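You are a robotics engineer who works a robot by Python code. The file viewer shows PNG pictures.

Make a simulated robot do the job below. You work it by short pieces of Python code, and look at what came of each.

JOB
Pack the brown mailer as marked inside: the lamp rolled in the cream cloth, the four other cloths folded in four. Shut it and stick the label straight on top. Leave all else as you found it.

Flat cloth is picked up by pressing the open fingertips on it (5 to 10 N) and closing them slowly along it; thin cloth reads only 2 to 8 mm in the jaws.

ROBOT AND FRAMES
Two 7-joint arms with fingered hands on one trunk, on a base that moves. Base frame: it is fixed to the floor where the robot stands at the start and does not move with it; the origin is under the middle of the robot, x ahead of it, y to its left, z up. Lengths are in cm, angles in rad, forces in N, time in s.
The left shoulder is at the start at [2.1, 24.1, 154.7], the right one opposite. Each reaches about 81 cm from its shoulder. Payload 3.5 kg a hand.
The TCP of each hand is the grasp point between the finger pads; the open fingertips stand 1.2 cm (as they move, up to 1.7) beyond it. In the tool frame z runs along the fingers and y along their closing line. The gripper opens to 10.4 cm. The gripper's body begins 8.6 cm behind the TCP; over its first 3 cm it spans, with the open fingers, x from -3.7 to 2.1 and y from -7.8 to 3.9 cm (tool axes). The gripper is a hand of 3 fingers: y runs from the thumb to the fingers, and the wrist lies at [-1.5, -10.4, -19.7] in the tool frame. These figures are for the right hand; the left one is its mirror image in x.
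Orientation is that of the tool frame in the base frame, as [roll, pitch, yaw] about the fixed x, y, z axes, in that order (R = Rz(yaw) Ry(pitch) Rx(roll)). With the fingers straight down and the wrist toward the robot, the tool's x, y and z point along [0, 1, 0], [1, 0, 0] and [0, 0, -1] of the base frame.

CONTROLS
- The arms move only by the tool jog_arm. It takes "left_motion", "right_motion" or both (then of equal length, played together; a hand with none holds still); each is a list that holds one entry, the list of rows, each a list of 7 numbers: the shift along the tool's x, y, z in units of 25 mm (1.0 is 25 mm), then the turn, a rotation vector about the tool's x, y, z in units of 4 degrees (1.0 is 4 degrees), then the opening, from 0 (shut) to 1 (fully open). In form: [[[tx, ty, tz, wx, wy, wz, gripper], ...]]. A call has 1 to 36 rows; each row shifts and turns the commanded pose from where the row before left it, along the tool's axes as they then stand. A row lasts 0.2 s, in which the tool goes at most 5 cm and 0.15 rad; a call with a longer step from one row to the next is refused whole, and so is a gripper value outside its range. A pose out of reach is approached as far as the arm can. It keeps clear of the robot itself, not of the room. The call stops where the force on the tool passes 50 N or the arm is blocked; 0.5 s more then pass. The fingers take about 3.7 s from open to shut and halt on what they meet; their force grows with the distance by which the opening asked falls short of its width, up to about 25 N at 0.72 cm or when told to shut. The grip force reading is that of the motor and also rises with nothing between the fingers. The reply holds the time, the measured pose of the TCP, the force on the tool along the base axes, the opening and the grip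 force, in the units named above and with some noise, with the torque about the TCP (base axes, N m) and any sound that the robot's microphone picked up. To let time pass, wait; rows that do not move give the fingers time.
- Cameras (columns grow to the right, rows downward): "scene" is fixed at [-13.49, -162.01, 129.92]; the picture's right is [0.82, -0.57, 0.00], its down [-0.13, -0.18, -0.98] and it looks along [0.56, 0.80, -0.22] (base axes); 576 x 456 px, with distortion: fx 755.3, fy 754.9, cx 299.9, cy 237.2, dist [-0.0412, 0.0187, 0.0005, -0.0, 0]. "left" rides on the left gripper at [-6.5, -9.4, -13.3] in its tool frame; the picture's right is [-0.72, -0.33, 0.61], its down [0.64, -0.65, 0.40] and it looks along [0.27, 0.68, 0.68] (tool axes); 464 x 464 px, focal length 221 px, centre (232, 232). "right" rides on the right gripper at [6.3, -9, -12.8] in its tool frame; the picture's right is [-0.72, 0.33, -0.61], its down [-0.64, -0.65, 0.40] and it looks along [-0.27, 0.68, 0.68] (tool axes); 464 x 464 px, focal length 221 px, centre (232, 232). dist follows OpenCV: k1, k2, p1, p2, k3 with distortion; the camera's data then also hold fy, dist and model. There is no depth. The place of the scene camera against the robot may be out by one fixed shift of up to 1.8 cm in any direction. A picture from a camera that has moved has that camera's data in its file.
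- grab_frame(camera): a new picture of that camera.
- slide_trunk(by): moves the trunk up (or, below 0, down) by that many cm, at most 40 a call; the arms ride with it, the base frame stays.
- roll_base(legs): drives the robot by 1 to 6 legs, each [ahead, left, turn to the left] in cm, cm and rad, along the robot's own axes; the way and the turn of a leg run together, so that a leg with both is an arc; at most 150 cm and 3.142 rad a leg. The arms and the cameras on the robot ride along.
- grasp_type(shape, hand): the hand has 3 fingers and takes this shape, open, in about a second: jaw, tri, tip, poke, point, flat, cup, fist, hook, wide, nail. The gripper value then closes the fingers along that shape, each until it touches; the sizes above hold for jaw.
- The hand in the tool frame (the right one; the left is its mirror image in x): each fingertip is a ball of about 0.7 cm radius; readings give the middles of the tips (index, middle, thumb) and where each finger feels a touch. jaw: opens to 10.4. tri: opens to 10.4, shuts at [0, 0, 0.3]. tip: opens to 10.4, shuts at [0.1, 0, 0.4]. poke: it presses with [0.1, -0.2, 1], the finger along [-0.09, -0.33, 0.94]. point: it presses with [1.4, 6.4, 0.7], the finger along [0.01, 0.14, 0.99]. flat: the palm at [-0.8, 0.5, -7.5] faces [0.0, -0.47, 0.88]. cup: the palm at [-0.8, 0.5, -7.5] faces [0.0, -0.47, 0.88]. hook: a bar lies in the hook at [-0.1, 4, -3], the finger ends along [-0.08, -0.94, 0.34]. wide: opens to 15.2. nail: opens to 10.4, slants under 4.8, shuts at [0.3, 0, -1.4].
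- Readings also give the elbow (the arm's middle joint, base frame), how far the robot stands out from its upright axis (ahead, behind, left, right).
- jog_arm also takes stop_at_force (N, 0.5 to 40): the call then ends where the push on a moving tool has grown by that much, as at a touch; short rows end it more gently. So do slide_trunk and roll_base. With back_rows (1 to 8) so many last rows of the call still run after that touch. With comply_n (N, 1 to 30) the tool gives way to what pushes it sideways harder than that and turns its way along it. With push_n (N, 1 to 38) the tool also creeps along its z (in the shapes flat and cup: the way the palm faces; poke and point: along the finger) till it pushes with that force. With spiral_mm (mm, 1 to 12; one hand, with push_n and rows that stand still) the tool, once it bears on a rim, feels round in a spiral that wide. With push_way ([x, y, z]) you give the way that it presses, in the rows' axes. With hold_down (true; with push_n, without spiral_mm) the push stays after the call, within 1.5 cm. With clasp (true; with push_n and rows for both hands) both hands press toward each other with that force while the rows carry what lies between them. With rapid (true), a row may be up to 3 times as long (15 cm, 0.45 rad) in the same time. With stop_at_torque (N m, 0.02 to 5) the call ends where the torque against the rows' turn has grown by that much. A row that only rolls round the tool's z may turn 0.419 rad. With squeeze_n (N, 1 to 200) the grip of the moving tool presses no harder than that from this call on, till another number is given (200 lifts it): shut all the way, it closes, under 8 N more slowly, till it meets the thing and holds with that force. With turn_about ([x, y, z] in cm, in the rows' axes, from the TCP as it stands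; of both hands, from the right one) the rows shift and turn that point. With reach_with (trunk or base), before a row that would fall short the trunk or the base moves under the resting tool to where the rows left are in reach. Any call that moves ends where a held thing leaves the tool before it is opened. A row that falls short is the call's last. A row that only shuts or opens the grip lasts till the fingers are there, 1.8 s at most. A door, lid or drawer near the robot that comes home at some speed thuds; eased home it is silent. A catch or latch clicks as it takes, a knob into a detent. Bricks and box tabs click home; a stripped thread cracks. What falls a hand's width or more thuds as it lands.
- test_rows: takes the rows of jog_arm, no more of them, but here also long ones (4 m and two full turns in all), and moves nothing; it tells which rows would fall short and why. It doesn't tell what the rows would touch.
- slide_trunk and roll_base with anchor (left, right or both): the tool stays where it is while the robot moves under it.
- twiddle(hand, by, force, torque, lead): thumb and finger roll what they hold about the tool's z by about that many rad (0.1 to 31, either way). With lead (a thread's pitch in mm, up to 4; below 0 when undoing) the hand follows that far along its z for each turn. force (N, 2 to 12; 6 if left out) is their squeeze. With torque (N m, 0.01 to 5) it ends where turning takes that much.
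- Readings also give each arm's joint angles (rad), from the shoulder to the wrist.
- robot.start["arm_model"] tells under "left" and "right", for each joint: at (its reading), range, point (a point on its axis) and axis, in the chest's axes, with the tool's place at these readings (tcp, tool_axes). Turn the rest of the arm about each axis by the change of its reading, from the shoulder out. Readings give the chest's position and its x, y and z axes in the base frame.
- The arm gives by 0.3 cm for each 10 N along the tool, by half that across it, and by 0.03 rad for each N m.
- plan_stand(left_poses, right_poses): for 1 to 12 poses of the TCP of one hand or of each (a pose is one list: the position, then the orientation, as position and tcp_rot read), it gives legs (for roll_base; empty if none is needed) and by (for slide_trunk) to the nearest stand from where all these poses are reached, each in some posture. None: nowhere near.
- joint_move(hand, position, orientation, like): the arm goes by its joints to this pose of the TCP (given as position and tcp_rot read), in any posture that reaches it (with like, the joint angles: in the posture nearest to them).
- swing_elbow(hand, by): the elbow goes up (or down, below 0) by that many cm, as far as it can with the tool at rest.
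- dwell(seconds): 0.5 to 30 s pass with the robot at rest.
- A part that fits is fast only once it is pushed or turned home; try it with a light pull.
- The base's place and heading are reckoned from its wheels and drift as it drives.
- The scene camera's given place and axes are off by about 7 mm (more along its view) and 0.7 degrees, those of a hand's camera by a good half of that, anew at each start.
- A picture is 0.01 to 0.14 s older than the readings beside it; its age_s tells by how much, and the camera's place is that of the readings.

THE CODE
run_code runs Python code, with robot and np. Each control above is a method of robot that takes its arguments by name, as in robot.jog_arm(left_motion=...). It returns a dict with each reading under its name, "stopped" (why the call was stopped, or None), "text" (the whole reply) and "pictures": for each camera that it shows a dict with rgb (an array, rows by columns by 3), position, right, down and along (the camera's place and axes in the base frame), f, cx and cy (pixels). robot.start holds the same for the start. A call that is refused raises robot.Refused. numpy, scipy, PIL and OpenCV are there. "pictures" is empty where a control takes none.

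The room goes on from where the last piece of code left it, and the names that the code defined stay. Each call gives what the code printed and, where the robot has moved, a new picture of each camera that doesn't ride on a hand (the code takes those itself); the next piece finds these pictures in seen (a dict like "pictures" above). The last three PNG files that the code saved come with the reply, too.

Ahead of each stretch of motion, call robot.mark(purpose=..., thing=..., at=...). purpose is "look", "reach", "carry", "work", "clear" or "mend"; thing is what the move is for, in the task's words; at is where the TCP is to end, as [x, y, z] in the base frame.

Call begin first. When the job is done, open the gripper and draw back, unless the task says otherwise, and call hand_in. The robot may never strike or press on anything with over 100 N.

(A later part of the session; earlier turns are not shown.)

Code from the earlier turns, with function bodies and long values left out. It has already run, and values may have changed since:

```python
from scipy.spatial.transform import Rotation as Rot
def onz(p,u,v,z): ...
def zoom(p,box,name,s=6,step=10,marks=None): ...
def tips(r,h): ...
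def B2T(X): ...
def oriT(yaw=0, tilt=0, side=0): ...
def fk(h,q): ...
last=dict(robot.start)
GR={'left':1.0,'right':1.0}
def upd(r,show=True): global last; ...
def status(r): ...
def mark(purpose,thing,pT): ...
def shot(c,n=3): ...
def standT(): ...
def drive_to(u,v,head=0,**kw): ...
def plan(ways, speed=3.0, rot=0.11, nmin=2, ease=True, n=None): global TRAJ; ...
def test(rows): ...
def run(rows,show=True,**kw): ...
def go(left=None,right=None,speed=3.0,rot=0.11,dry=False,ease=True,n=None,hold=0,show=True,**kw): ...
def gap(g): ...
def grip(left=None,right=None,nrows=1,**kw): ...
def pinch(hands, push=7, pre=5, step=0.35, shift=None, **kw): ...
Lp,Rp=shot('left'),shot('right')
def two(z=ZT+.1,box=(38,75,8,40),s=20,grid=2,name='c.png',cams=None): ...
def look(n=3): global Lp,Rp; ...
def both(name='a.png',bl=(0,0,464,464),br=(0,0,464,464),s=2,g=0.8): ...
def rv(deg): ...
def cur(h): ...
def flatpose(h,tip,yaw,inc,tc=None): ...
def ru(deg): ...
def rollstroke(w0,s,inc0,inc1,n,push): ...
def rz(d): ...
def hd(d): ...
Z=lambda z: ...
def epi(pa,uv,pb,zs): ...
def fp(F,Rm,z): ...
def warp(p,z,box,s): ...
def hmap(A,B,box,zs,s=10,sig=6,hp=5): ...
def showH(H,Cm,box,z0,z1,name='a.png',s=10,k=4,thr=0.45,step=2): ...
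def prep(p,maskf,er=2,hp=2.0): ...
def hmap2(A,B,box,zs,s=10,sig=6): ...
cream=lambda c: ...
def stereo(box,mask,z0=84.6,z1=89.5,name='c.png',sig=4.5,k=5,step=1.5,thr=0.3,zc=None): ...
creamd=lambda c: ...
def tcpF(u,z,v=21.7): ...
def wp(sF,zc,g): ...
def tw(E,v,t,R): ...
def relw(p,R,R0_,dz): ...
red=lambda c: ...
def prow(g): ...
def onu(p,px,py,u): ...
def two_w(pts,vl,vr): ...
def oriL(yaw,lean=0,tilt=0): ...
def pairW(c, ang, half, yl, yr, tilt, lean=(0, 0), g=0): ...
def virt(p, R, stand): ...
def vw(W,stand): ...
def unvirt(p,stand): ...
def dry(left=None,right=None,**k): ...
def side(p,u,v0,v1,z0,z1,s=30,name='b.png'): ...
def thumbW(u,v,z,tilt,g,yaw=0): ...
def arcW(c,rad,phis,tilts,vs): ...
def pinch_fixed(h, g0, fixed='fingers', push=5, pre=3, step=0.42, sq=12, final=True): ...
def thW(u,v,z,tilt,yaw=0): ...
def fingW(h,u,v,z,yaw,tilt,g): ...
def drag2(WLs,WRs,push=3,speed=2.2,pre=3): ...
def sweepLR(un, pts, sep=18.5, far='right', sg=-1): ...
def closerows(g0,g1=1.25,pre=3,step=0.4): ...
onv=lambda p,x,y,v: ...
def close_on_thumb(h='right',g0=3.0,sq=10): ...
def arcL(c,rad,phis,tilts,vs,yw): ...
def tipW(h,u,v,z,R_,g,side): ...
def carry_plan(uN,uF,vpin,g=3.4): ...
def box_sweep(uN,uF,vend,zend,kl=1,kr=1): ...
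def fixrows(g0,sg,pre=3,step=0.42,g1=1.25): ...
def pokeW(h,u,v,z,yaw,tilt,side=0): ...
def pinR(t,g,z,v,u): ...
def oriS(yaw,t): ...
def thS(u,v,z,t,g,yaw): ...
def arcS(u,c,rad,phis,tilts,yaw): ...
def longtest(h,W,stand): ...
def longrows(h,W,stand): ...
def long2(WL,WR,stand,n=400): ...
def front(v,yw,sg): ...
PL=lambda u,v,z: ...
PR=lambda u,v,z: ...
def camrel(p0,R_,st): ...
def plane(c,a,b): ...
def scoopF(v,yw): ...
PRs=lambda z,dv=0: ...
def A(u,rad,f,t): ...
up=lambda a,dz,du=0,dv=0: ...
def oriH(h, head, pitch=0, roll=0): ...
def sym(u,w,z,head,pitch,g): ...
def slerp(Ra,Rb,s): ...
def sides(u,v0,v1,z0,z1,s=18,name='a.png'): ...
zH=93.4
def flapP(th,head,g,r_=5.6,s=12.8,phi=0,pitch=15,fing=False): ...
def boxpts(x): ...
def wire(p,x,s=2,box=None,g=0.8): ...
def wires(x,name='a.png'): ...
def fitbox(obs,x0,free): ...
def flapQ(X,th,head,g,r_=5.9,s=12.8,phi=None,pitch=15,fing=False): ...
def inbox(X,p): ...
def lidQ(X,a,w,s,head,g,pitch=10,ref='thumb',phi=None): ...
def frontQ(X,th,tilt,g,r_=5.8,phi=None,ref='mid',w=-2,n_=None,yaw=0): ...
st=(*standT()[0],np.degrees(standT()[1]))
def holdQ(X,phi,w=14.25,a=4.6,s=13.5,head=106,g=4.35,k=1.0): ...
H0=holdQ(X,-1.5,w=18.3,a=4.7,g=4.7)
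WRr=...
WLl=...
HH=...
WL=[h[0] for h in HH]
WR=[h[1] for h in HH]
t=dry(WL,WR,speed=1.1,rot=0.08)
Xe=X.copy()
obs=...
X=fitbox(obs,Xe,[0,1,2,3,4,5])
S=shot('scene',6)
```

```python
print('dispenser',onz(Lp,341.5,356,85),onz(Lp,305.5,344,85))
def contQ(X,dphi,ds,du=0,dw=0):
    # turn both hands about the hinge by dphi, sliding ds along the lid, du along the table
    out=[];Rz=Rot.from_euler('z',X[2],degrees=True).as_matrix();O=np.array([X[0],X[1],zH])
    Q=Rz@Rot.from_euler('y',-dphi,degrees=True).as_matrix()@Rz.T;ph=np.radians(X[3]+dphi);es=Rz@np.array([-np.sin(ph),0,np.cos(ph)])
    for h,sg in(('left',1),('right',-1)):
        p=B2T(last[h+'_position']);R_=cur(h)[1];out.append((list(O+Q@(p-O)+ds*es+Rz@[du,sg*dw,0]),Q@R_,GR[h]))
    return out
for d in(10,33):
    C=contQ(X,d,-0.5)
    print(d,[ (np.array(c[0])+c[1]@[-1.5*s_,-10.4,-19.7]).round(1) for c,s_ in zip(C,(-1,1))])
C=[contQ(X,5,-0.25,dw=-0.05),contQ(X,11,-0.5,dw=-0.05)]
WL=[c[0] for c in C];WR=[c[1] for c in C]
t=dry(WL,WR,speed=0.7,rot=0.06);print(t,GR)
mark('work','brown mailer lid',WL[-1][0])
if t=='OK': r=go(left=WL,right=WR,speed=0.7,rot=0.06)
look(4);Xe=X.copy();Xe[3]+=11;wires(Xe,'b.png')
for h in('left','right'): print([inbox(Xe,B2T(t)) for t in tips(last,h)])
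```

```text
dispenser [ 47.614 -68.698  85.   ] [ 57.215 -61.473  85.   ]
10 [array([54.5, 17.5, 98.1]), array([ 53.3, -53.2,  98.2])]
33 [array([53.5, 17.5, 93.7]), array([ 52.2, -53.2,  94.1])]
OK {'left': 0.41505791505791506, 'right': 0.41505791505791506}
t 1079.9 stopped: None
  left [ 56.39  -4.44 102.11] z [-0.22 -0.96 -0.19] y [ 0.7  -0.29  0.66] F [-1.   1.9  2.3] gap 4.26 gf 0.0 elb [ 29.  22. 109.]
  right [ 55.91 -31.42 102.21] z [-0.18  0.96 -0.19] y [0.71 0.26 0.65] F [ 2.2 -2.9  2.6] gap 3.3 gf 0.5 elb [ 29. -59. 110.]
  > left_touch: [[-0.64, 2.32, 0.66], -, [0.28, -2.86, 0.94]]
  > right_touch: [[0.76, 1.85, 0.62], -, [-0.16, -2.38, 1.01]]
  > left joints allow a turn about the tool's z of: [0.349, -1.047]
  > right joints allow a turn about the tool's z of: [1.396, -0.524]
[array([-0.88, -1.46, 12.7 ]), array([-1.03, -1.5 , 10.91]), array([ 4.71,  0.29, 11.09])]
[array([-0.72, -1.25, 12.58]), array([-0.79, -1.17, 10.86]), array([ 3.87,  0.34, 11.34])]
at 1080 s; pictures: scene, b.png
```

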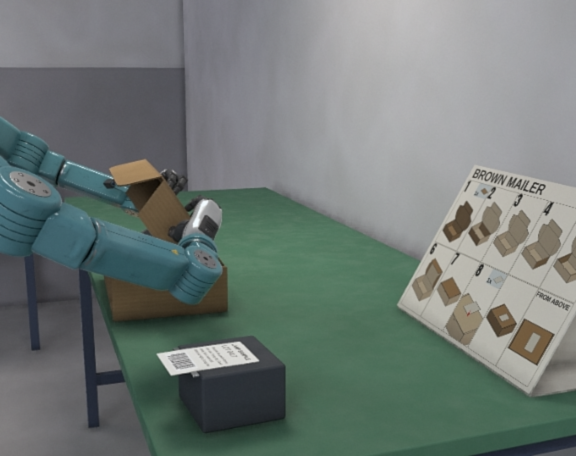

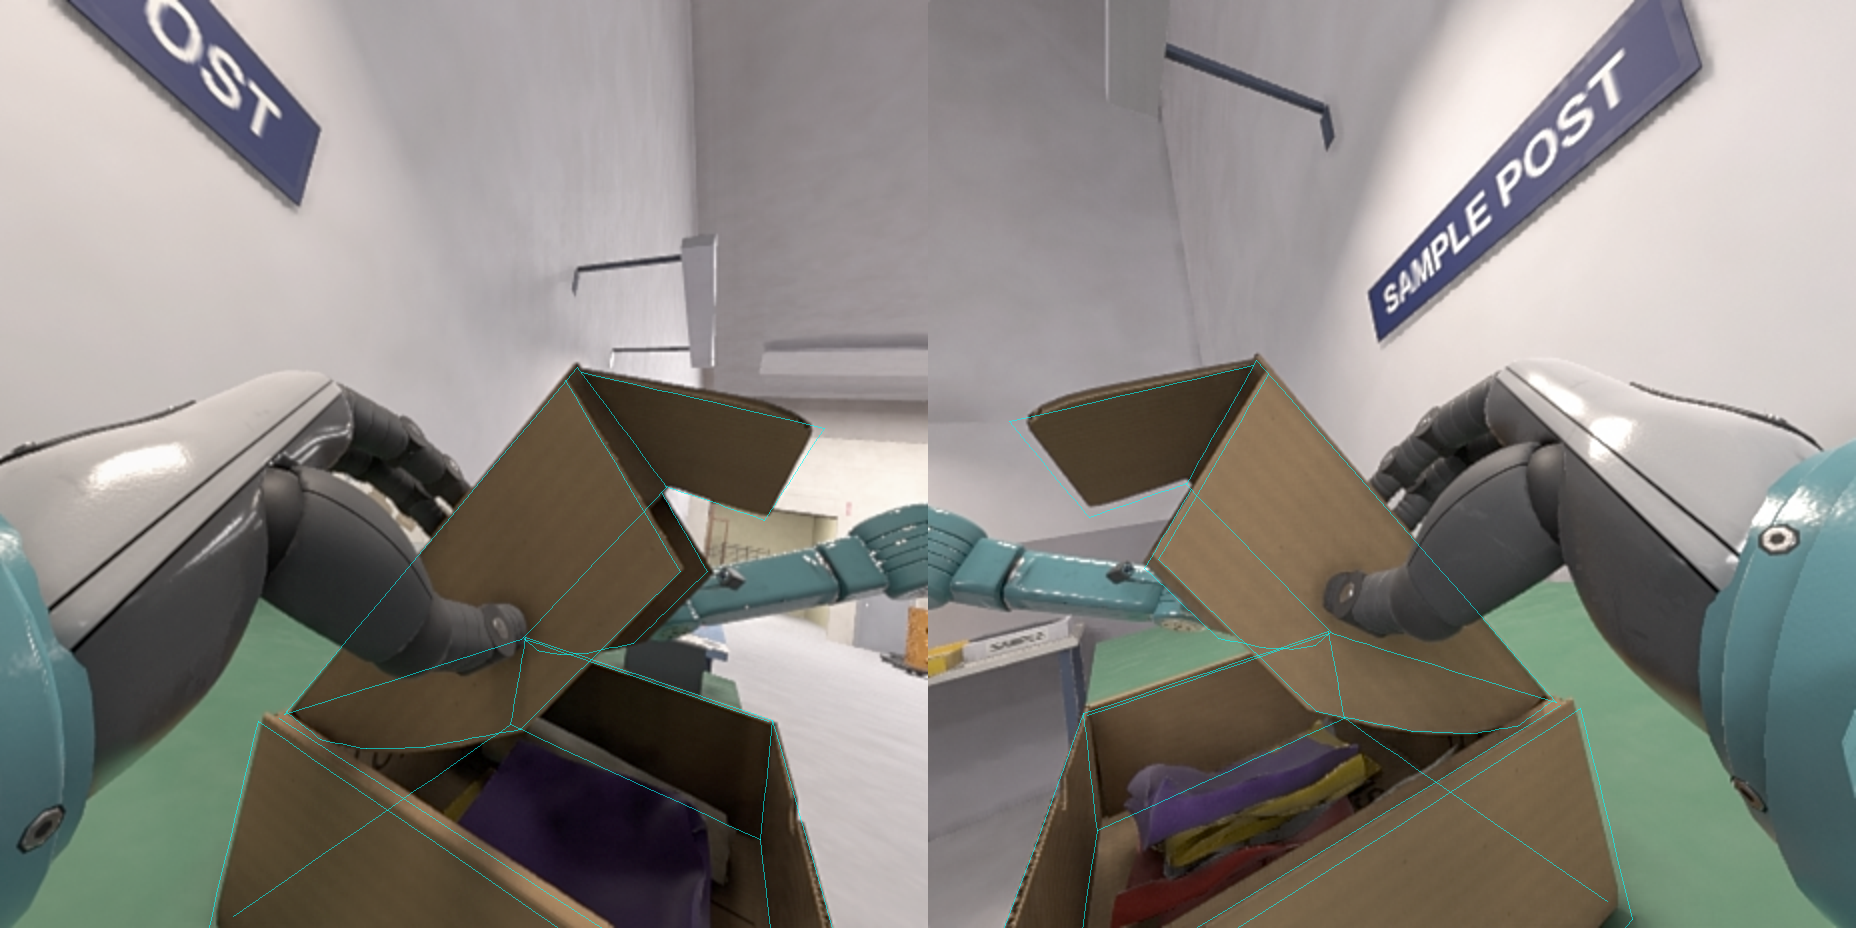

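```python
X[3]=33.5
def contQ2(X,dphi,ds,drot,dw=0):
    out=[];Rz=Rot.from_euler('z',X[2],degrees=True).as_matrix();O=np.array([X[0],X[1],zH])
    Qf=lambda d:Rz@Rot.from_euler('y',-d,degrees=True).as_matrix()@Rz.T
    ph=np.radians(X[3]+dphi);es=Rz@np.array([-np.sin(ph),0,np.cos(ph)])
    for h,sg in(('left',1),('right',-1)):
        p=B2T(last[h+'_position']);R_=cur(h)[1];T=B2T(tips(last,h)[2]);T2=O+Qf(dphi)@(T-O)+ds*es+Rz@[0,sg*dw,0]
        out.append((list(T2+Qf(drot)@(p-T)),Qf(drot)@R_,GR[h]))
    return out
C=[contQ2(X,7,-0.1,4,0.05),contQ2(X,14,-0.15,8,0.15),contQ2(X,22,-0.2,13,0.3)]
WL=[c[0] for c in C];WR=[c[1] for c in C]
t=dry(WL,WR,speed=0.8,rot=0.06);print(t)
mark('work','brown mailer lid',WL[-1][0])
if t=='OK': r=go(left=WL,right=WR,speed=0.8,rot=0.06)
look(4);Xe=X.copy();Xe[3]+=22;Xe[4:6]=100;wires(Xe,'b.png');both('a.png',s=2)
for h in('left','right'): print([inbox(Xe,B2T(t)) for t in tips(last,h)],last[h+'_joint angles'])
```

```text
OK
t 1082.0 stopped: None
  left [54.3  -4.12 98.2 ] z [-0.17 -0.96 -0.23] y [ 0.53 -0.28  0.8 ] F [-1.3  2.3  1.8] gap 4.34 gf 0.1 elb [ 29.  20. 107.]
  right [ 53.62 -31.67  98.56] z [-0.14  0.96 -0.23] y [0.55 0.26 0.8 ] F [ 2.4 -2.8  2.6] gap 3.29 gf 0.7 elb [ 28. -58. 108.]
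  > left_touch: [[-0.71, 2.23, 0.46], -, [-0.33, -3.13, 1.09]]
  > right_touch: [[0.67, 1.9, 0.55], [-1.05, 1.8, 0.63], [-0.34, -2.48, 1.14]]
  > left joints allow a turn about the tool's z of: [0.175, -1.745]
  > right joints allow a turn about the tool's z of: [1.745, -0.349]
[array([-0.89, -1.16, 11.45]), array([-0.95, -1.24,  9.8 ]), array([ 4.7 ,  0.54, 10.88])] [0.806, 0.564, -1.047, 0.826, -0.077, 1.368, 1.627]
[array([-1.05, -0.85, 11.68]), array([-0.91, -0.86, 10.09]), array([ 3.72,  0.53, 11.15])] [0.836, 0.639, -1.196, 0.941, 0.08, 1.29, 1.553]
at 1082 s; pictures: scene, b.png, a.png
```

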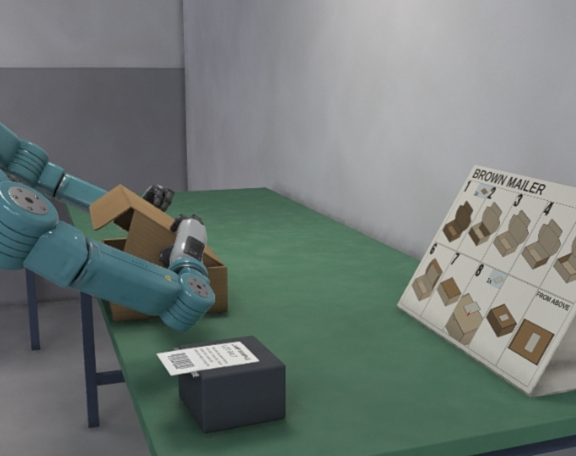

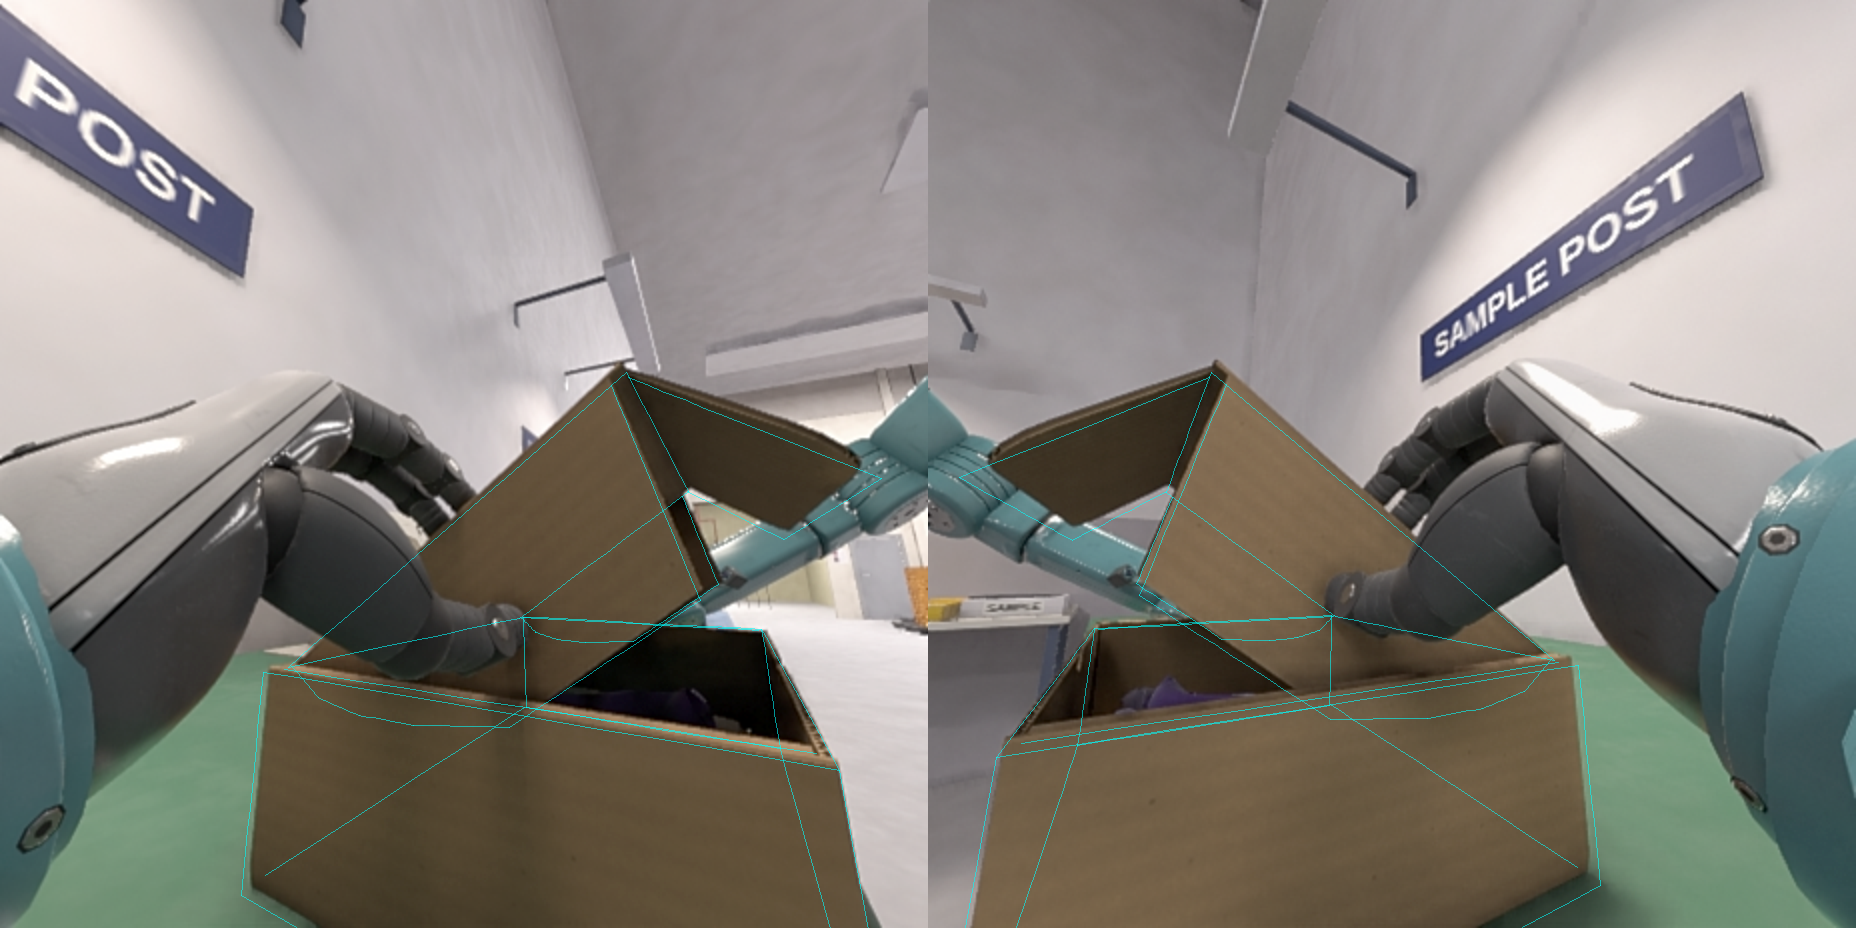

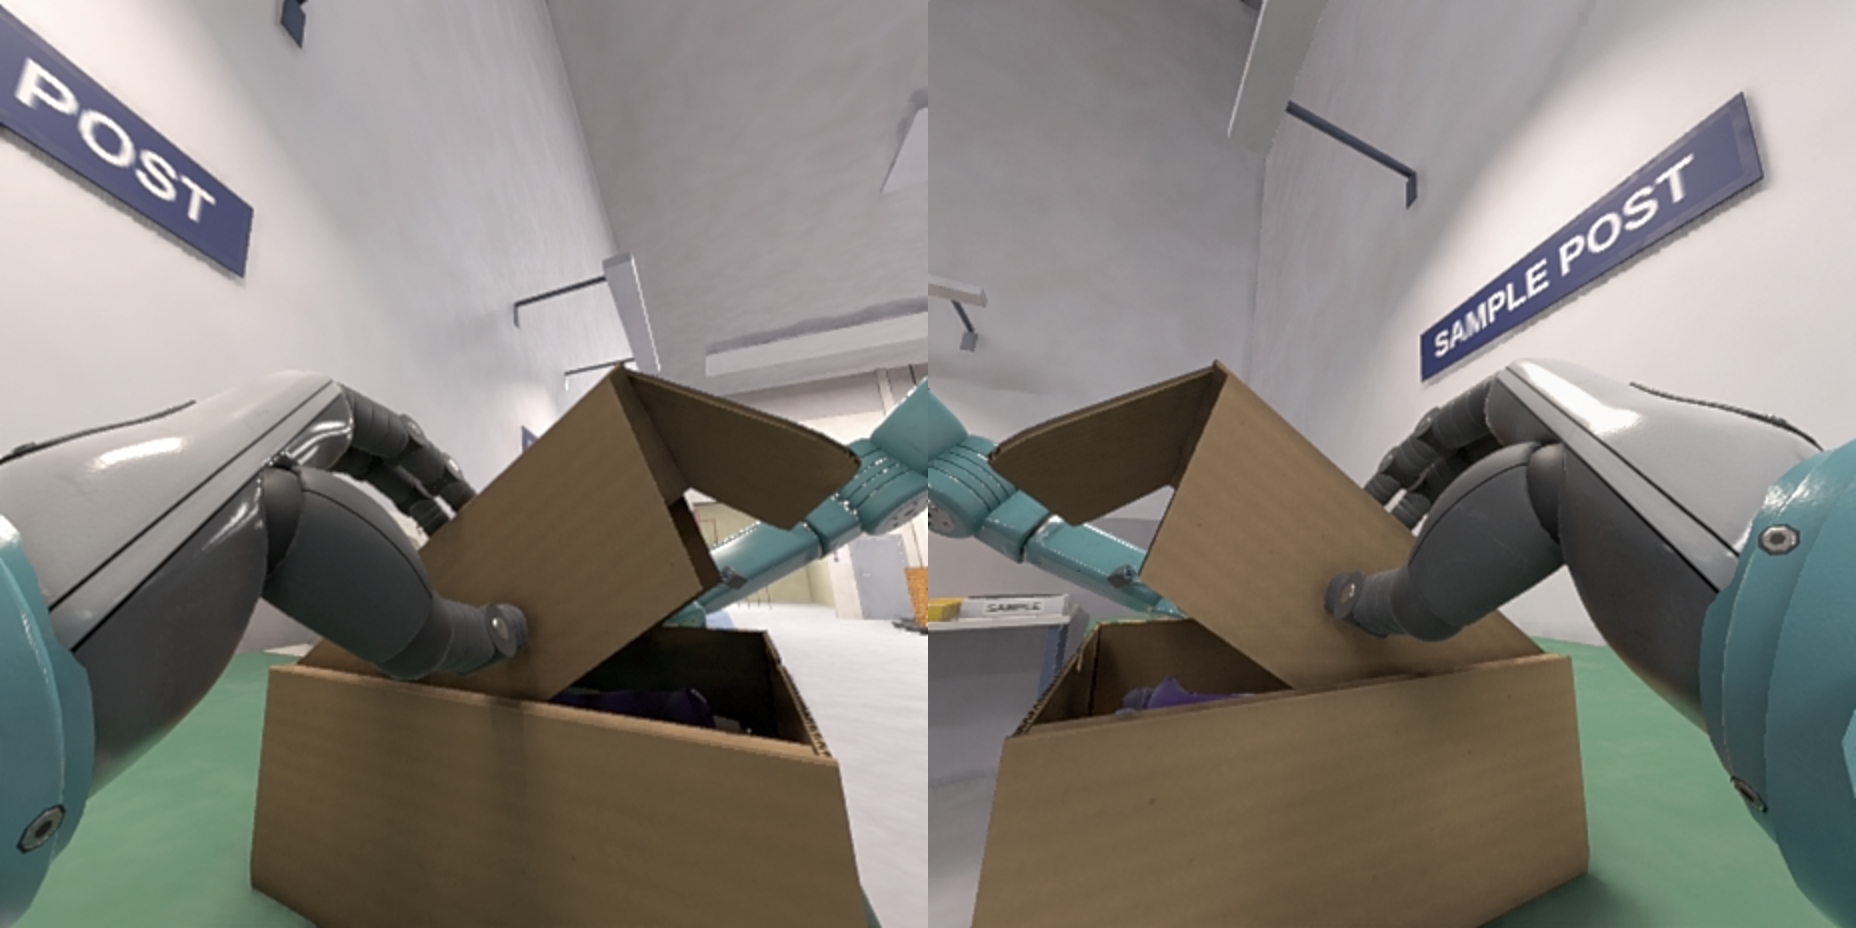

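```python
zH=93.55
obs=[(Lp,'fL5',351,294),(Lp,'cL',311.5,182),(Lp,'cR',343,244),(Lp,'wbL',135,334),(Lp,'wfL',419,381),(Lp,'wfR',383,316),(Lp,'bbL',126,442),(Lp,'tR',396,266),
(Rp,'fR5',106,292),(Rp,'cR',145,181),(Rp,'cL',121,242),(Rp,'wbR',321,329),(Rp,'wfR',38,370),(Rp,'wfL',86,312),(Rp,'bbR',330,437),(Rp,'tL',72,264)]
X=fitbox(obs,Xe,[0,1,2,3,4,5,6])
def cornerQ(X,phi,th,r_=4.3,L=6.1,w=0,lift=0,out=0,sf=None):
    Rz=Rot.from_euler('z',X[2],degrees=True).as_matrix();ph=np.radians(phi);t=np.radians(th);n_=1.0+out
    W_=lambda s,a:np.array([-s*np.sin(ph)-a*np.cos(ph),w,s*np.cos(ph)-a*np.sin(ph)])
    st_=19.85+r_*np.cos(t)+n_*np.sin(t);at=r_*np.sin(t)-n_*np.cos(t);af=-0.85-lift
    sf=st_-np.sqrt(L*L-(at-af)**2) if sf is None else sf
    T=W_(st_,at);F=W_(sf,af);d=F-T;L=np.linalg.norm(d);tilt=np.degrees(np.arctan2(d[2],d[0]));g=L-1.52
    R_=Rz@oriT(0,tilt-0.9);P=np.array([X[0],X[1],zH])+Rz@T
    print('phi %g th %g sf %.1f tilt %.0f g %.1f'%(phi,th,sf,tilt,g),P.round(1))
    return (list(P-R_@np.array([0,-(g/2+0.8),0.27])),R_,gap(g))
C0=cornerQ(X,X[3],X[6]+1,r_=4.4,L=6.3)
CC=[cornerQ(X,p,t,r_=r_,L=6.3) for p,t,r_ in((56,80,4.4),(57,95,4.4),(59,108,4.4),(63,113,4.3),(68,112,4.1),(72.5,108,4.0))]
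pr,Rr=cur('right')
WRr=[(pr+[0.4,-3.2,1.4],Rr,gap(4.4)),([51,-36.5,107],slerp(Rr,C0[1],0.35),gap(4.8)),([47,-28,110.5],slerp(Rr,C0[1],0.8),gap(4.8)),(np.array(C0[0])+[0,-0.7,2.8],C0[1],C0[2]),C0]
print(dry(None,WRr,speed=2.5,rot=0.11));print(longtest('right',WRr+CC,st))
```

```text
[ 63.83 -17.99  -1.5   54.83  98.43  98.65  66.33] res [1.9 0.6 0.8 0.5 0.4 0.4 3.9 0.  1.1 0.3 2.6 2.8 6.  3.6 4.  2.  0.2 0.2 1.5 1.  1.6 1.9 3.  1.2 3.3 4.6 3.3 0.8 4.8 2.8 1.2 0.4]
phi 54.8308 th 67.3337 sf 18.1 tilt 11 g 4.8 [ 43.4 -17.5 103.5]
phi 56 th 80 sf 17.8 tilt 19 g 4.8 [ 43.6 -17.5 102.2]
phi 57 th 95 sf 17.1 tilt 25 g 4.8 [ 44.2 -17.5 100.9]
phi 59 th 108 sf 16.1 tilt 27 g 4.8 [ 44.9 -17.5  99.7]
phi 63 th 113 sf 15.5 tilt 29 g 4.8 [ 44.9 -17.5  98.3]
phi 68 th 112 sf 15.4 tilt 31 g 4.8 [ 44.4 -17.5  96.9]
phi 72.5 th 108 sf 15.7 tilt 34 g 4.8 [ 43.9 -17.5  95.5]
OK
OK
at 1082 s; pictures: scene
```

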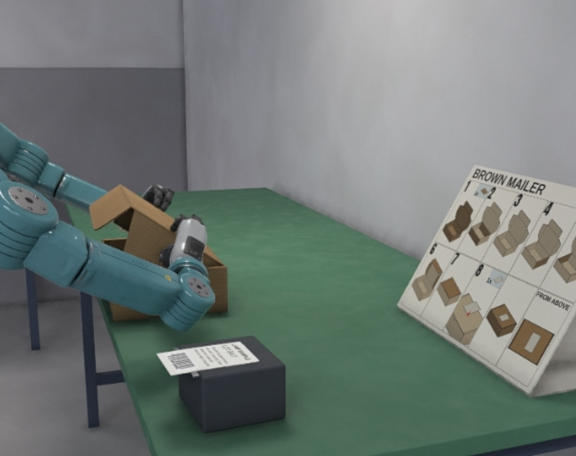

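```python
S=shot('scene',6)
print('disp',onz(S,203,431,85),onz(S,285,417,85),onz(S,252,337,92.5),onz(S,285,365,92.5))
WRr[0]=(pr+[0.3,-2.1,2.0],Rr,gap(4.4));WRr[1]=([51,-35.5,107.5],WRr[1][1],WRr[1][2])
t=dry(None,WRr,speed=2.5,rot=0.11);print(t)
mark('reach','brown mailer front flap',C0[0])
if t=='OK': r=go(right=WRr,speed=2.5,rot=0.11)
look(4);wires(X,'b.png');S=shot('scene',6);zoom(S,(60,140,260,340),'c.png',s=4,step=10)
for h in('left','right'): print([inbox(X,B2T(t)) for t in tips(last,h)],last[h+'_joint angles'])
```

```text
disp [ 47.867 -76.723  85.   ] [ 58.621 -76.312  85.   ] [ 57.212 -66.306  92.5  ] [ 58.268 -77.254  92.5  ]
OK
t 1086.8 stopped: None
  left [54.28 -4.08 98.16] z [-0.17 -0.96 -0.23] y [ 0.53 -0.29  0.8 ] F [-1.6  1.2  1.1] gap 4.42 gf 0.1 elb [ 29.  20. 107.]
  right [ 46.42 -17.5  104.38] z [ 0.18 -0.   -0.98] y [ 0.98 -0.02  0.18] F [1.4 0.3 1.6] gap 4.68 gf 0.0 elb [ 38. -42. 136.]
  > left_touch: [[-0.65, 2.13, 0.54], -, [-0.21, -3.24, 1.12]]
  > right_touch: [[0.67, 2.64, 0.9], [-1.13, 2.84, 1.06], -]
  > right joints allow a turn about the tool's z of: [1.222, -1.571]
[array([-0.53, -1.09, 11.41]), array([-0.8 , -1.17,  9.76]), array([ 4.72,  0.56, 10.61])] [0.806, 0.567, -1.047, 0.831, -0.077, 1.365, 1.628]
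[array([ -0.71, -13.11,  18.04]), array([ -0.69, -12.55,  18.04]), array([  3.59, -13.64,  22.57])] [2.039, 0.086, -2.039, 2.149, 0.934, -1.443, 2.227]
at 1087 s; pictures: scene, b.png, c.png
```

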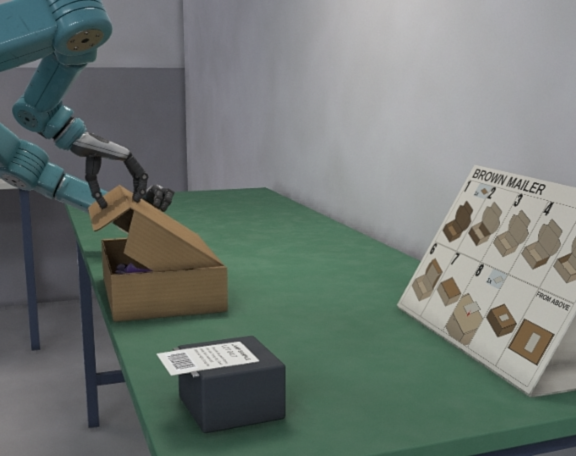

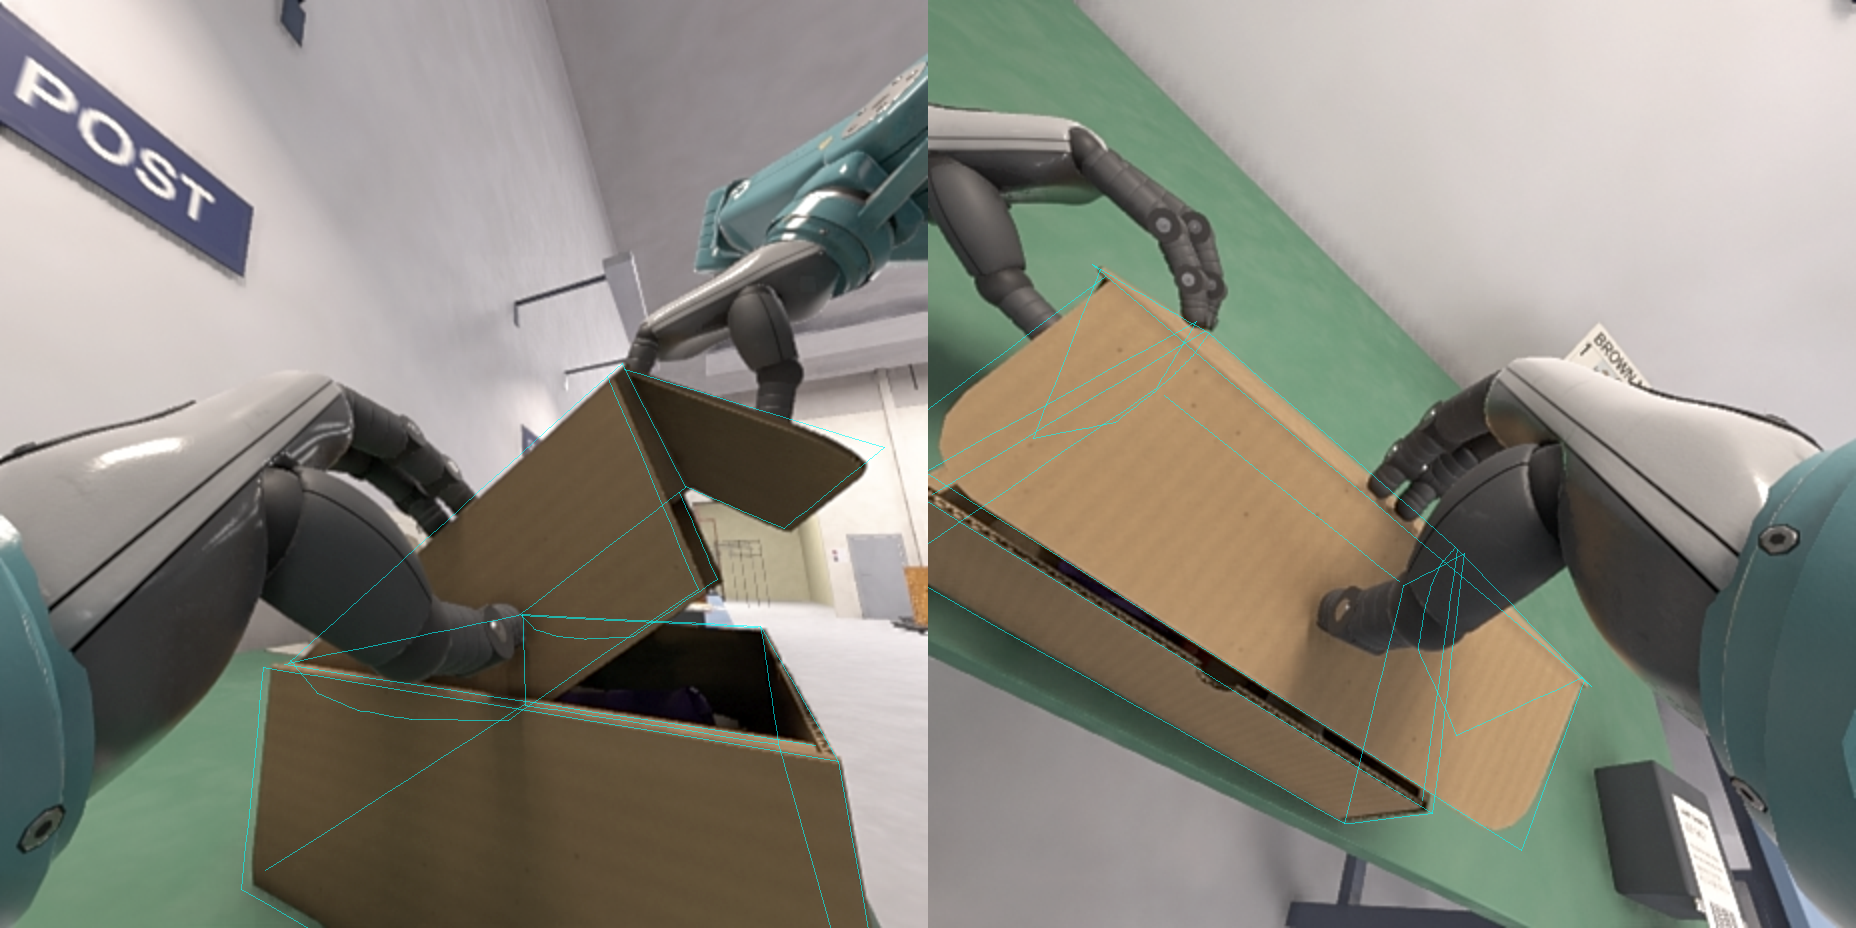

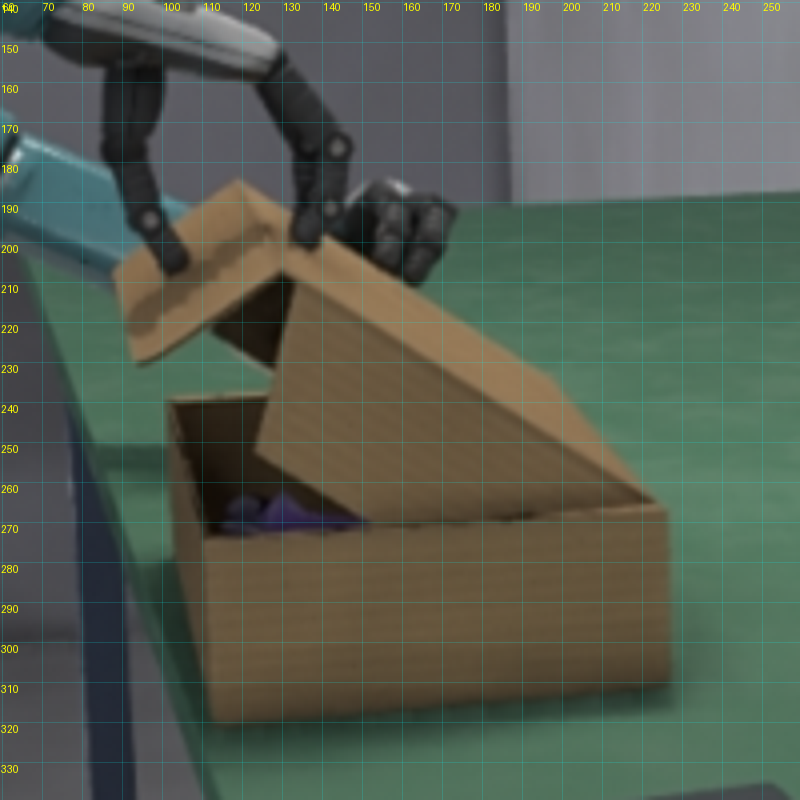

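```python
pl,Rl=cur('left');RB=oriL(-88.5,10,0)
WLl=[(pl+[0.5,2.2,1.8],Rl,gap(4.9)),([60.5,-0.5,103],slerp(Rl,RB,0.4),gap(6)),([66.3,-9,100],slerp(Rl,RB,0.85),gap(6.8)),([66.7,-16.5,96.3],RB,gap(7)),([66.05,-17.5,91.4],RB,gap(7))]
print(dry(WLl,None,speed=2.5,rot=0.11))
rows=plan({'left':WLl},2.5,0.11);Pp,RR_=TRAJ['left']
for i in range(len(Pp)):
    g_=(rows['left'][max(i-1,0)][6])*10.36
    print('thumb',inbox(X,Pp[i]+RR_[i]@[0,-(g_/2+0.8),0.27]),'idx',inbox(X,Pp[i]+RR_[i]@[-0.6,g_/2+0.72,0.35]),'cam',inbox(X,Pp[i]+RR_[i]@[-6.5,-9.4,-13.3]))
```

```text
OK
thumb [ 4.94  0.52 10.7 ] idx [-0.8 -1.2 11.4] cam [ 7.51 15.23 17.32]
thumb [ 4.38  1.32 10.97] idx [-1.35 -0.39 11.67] cam [ 6.95 16.03 17.59]
thumb [ 3.48  2.73 11.36] idx [-2.62  0.91 12.07] cam [ 5.87 17.39 17.98]
thumb [ 2.45  3.36 11.28] idx [-3.81  1.31 12.04] cam [ 4.44 17.97 18.04]
thumb [ 1.27  4.05 10.84] idx [-4.98  1.44 11.77] cam [ 2.35 18.5  18.04]
thumb [ 0.02  4.75 10.15] idx [-6.05  1.37 11.28] cam [-0.08 18.85 18.02]
thumb [-1.2   5.41  9.33] idx [-6.92  1.16 10.62] cam [-2.51 18.93 17.99]
thumb [-2.27  5.96  8.45] idx [-7.54  0.9   9.84] cam [-4.61 18.74 17.91]
thumb [-3.07  6.25  7.55] idx [-7.9   0.54  8.97] cam [-6.17 18.29 17.69]
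thumb [-3.81  5.9   6.45] idx [-8.08 -0.4   7.85] cam [-7.54 17.12 17.27]
thumb [-4.47  4.99  5.22] idx [-8.12 -1.86  6.54] cam [-8.73 15.27 16.72]
thumb [-5.01  3.66  3.99] idx [-7.98 -3.67  5.17] cam [-9.65 12.95 16.14]
thumb [-5.38  2.08  2.87] idx [-7.68 -5.65  3.87] cam [-10.26  10.37  15.6 ]
thumb [-5.52  0.41  1.98] idx [-7.19 -7.64  2.77] cam [-10.52   7.76  15.19]
thumb [-5.39 -1.32  1.38] idx [-6.51 -9.59  1.97] cam [-10.41   5.22  15.  ]
thumb [-5.11 -3.75  0.79] idx [ -5.62 -12.15   1.14] cam [-10.07   1.97  14.79]
thumb [-4.55 -6.23  0.1 ] idx [ -4.58 -12.69   0.23] cam [-9.41 -1.22 14.39]
thumb [-3.59 -7.81 -0.72] idx [ -3.39 -11.05  -0.69] cam [-8.38 -3.12 13.69]
thumb [-1.87 -8.5  -1.73] idx [ -1.67 -10.36  -1.71] cam [-6.66 -3.81 12.67]
thumb [-0.08 -8.81 -2.63] idx [  0.11 -10.05  -2.6 ] cam [-4.87 -4.12 11.78]
thumb [ 0.82 -8.86 -3.06] idx [  1.02 -10.    -3.04] cam [-3.97 -4.16 11.34]
at 1087 s; pictures: scene
```

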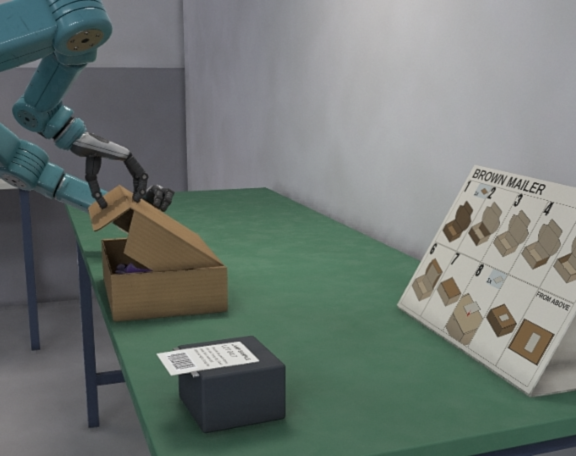

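```python
mark('reach','brown mailer back wall',WLl[-1][0])
r=go(left=WLl,speed=2.5,rot=0.11)
look(4);wires(X,'b.png');S=shot('scene',6);zoom(S,(60,140,260,340),'c.png',s=4,step=10)
print([B2T(t).round(2) for t in tips(last,'left')])
```

```text
t 1091.2 stopped: None
  left [ 66.01 -17.58  91.57] z [ 0.18 -0.01 -0.98] y [ 0.02 -1.    0.01] F [ 1.   0.2 -0.1] gap 7.14 gf 0.0 elb [ 39.   4. 118.]
  right [ 46.42 -17.54 104.34] z [ 0.17 -0.01 -0.98] y [ 0.98 -0.02  0.17] F [ 1.5 -0.4  1. ] gap 4.82 gf 0.3 elb [ 38. -42. 136.]
  > right_touch: [[0.61, 2.64, 0.83], [-1.11, 2.79, 1.01], -]
  > left joints allow a turn about the tool's z of: [0.0, -0.349]
[array([ 65.62, -21.8 ,  91.21]), array([ 67.3 , -21.78,  91.42]), array([ 65.96, -13.44,  91.18])]
at 1091 s; pictures: scene, b.png, c.png
```

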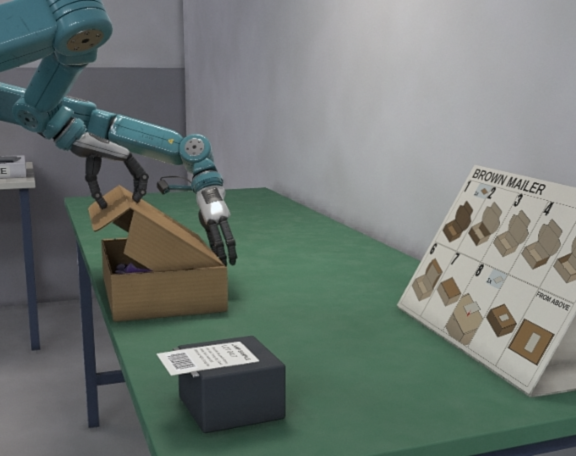

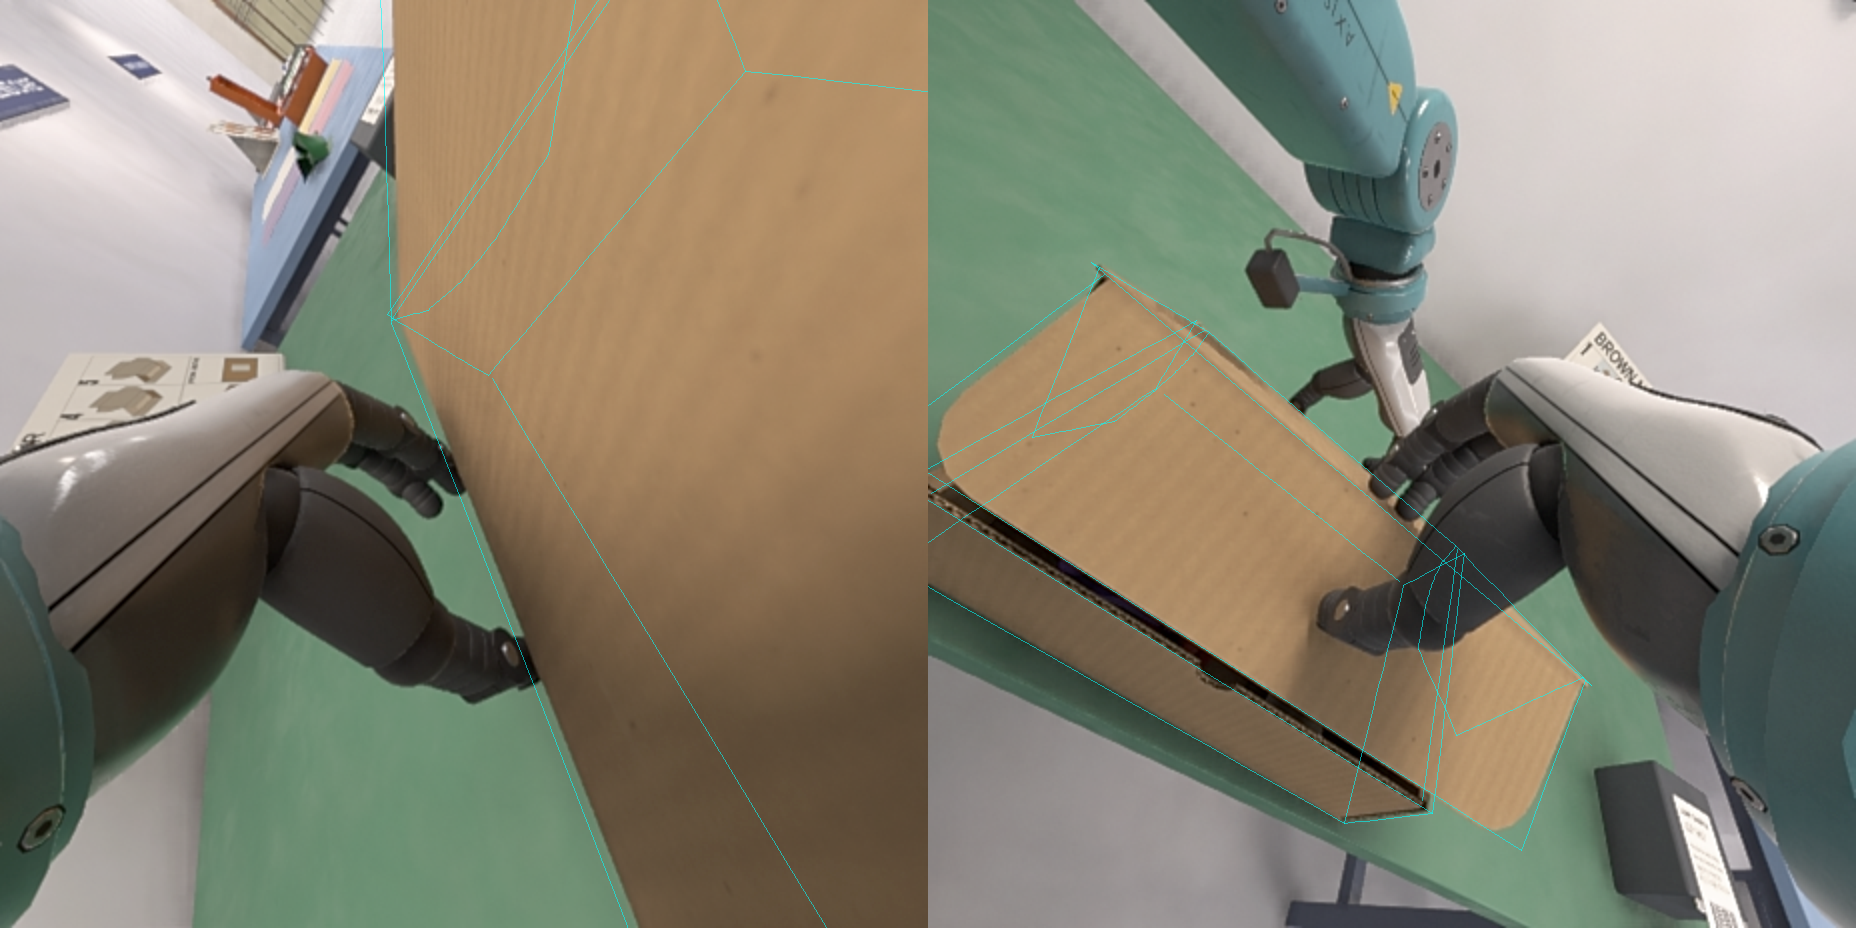

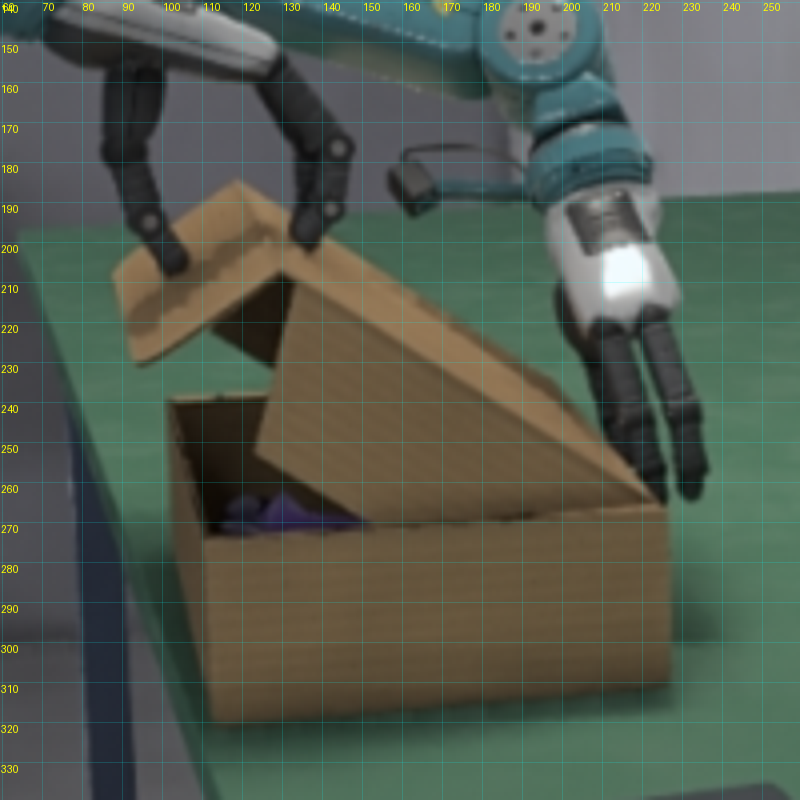

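```python
def XU(d): Y=X.copy();Y[0]+=d;return Y
CC=[cornerQ(XU(d),p,t,r_=r_,L=6.3) for p,t,r_,d in((56,80,4.4,0.2),(57,95,4.4,0.45),(59,108,4.4,0.55),(62.5,114,4.3,0.6))]
CC=[(c[0],c[1],GR['right']) for c in CC]
t=dry(None,CC,speed=0.8,rot=0.07);print(t)
mark('work','brown mailer front flap',CC[-1][0])
if t=='OK': r=go(right=CC,speed=0.8,rot=0.07)
look(4);Xe=XU(0.55);Xe[3]=62.5;Xe[6]=112;Xe[4:6]=89;wires(Xe,'b.png');S=shot('scene',6);zoom(S,(60,140,260,340),'c.png',s=4,step=10)
```

```text
phi 56 th 80 sf 17.8 tilt 19 g 4.8 [ 43.8 -17.5 102.2]
phi 57 th 95 sf 17.1 tilt 25 g 4.8 [ 44.7 -17.5 100.9]
phi 59 th 108 sf 16.1 tilt 27 g 4.8 [ 45.4 -17.5  99.7]
phi 62.5 th 114 sf 15.4 tilt 28 g 4.8 [ 45.6 -17.5  98.5]
OK
t 1093.4 stopped: None
  left [ 65.98 -17.61  91.54] z [ 0.18 -0.01 -0.98] y [ 0.02 -1.    0.01] F [ 2.6 -0.   0. ] gap 6.89 gf 0.1 elb [ 39.   4. 118.]
  right [ 48.09 -17.53 100.25] z [ 0.45 -0.01 -0.89] y [ 0.89 -0.02  0.45] F [-2.9  1.   2.1] gap 4.84 gf 0.1 elb [ 40. -40. 129.]
  > left_touch: [[-1.46, 4.63, -2.0], -, [-0.78, -4.77, -2.12]]
  > right_touch: [[0.58, 2.64, 0.8], [-1.15, 2.65, 0.78], [-0.03, -2.79, 0.61]]
  > right joints allow a turn about the tool's z of: [0.873, -6.283]
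at 1093 s; pictures: scene, b.png, c.png
```

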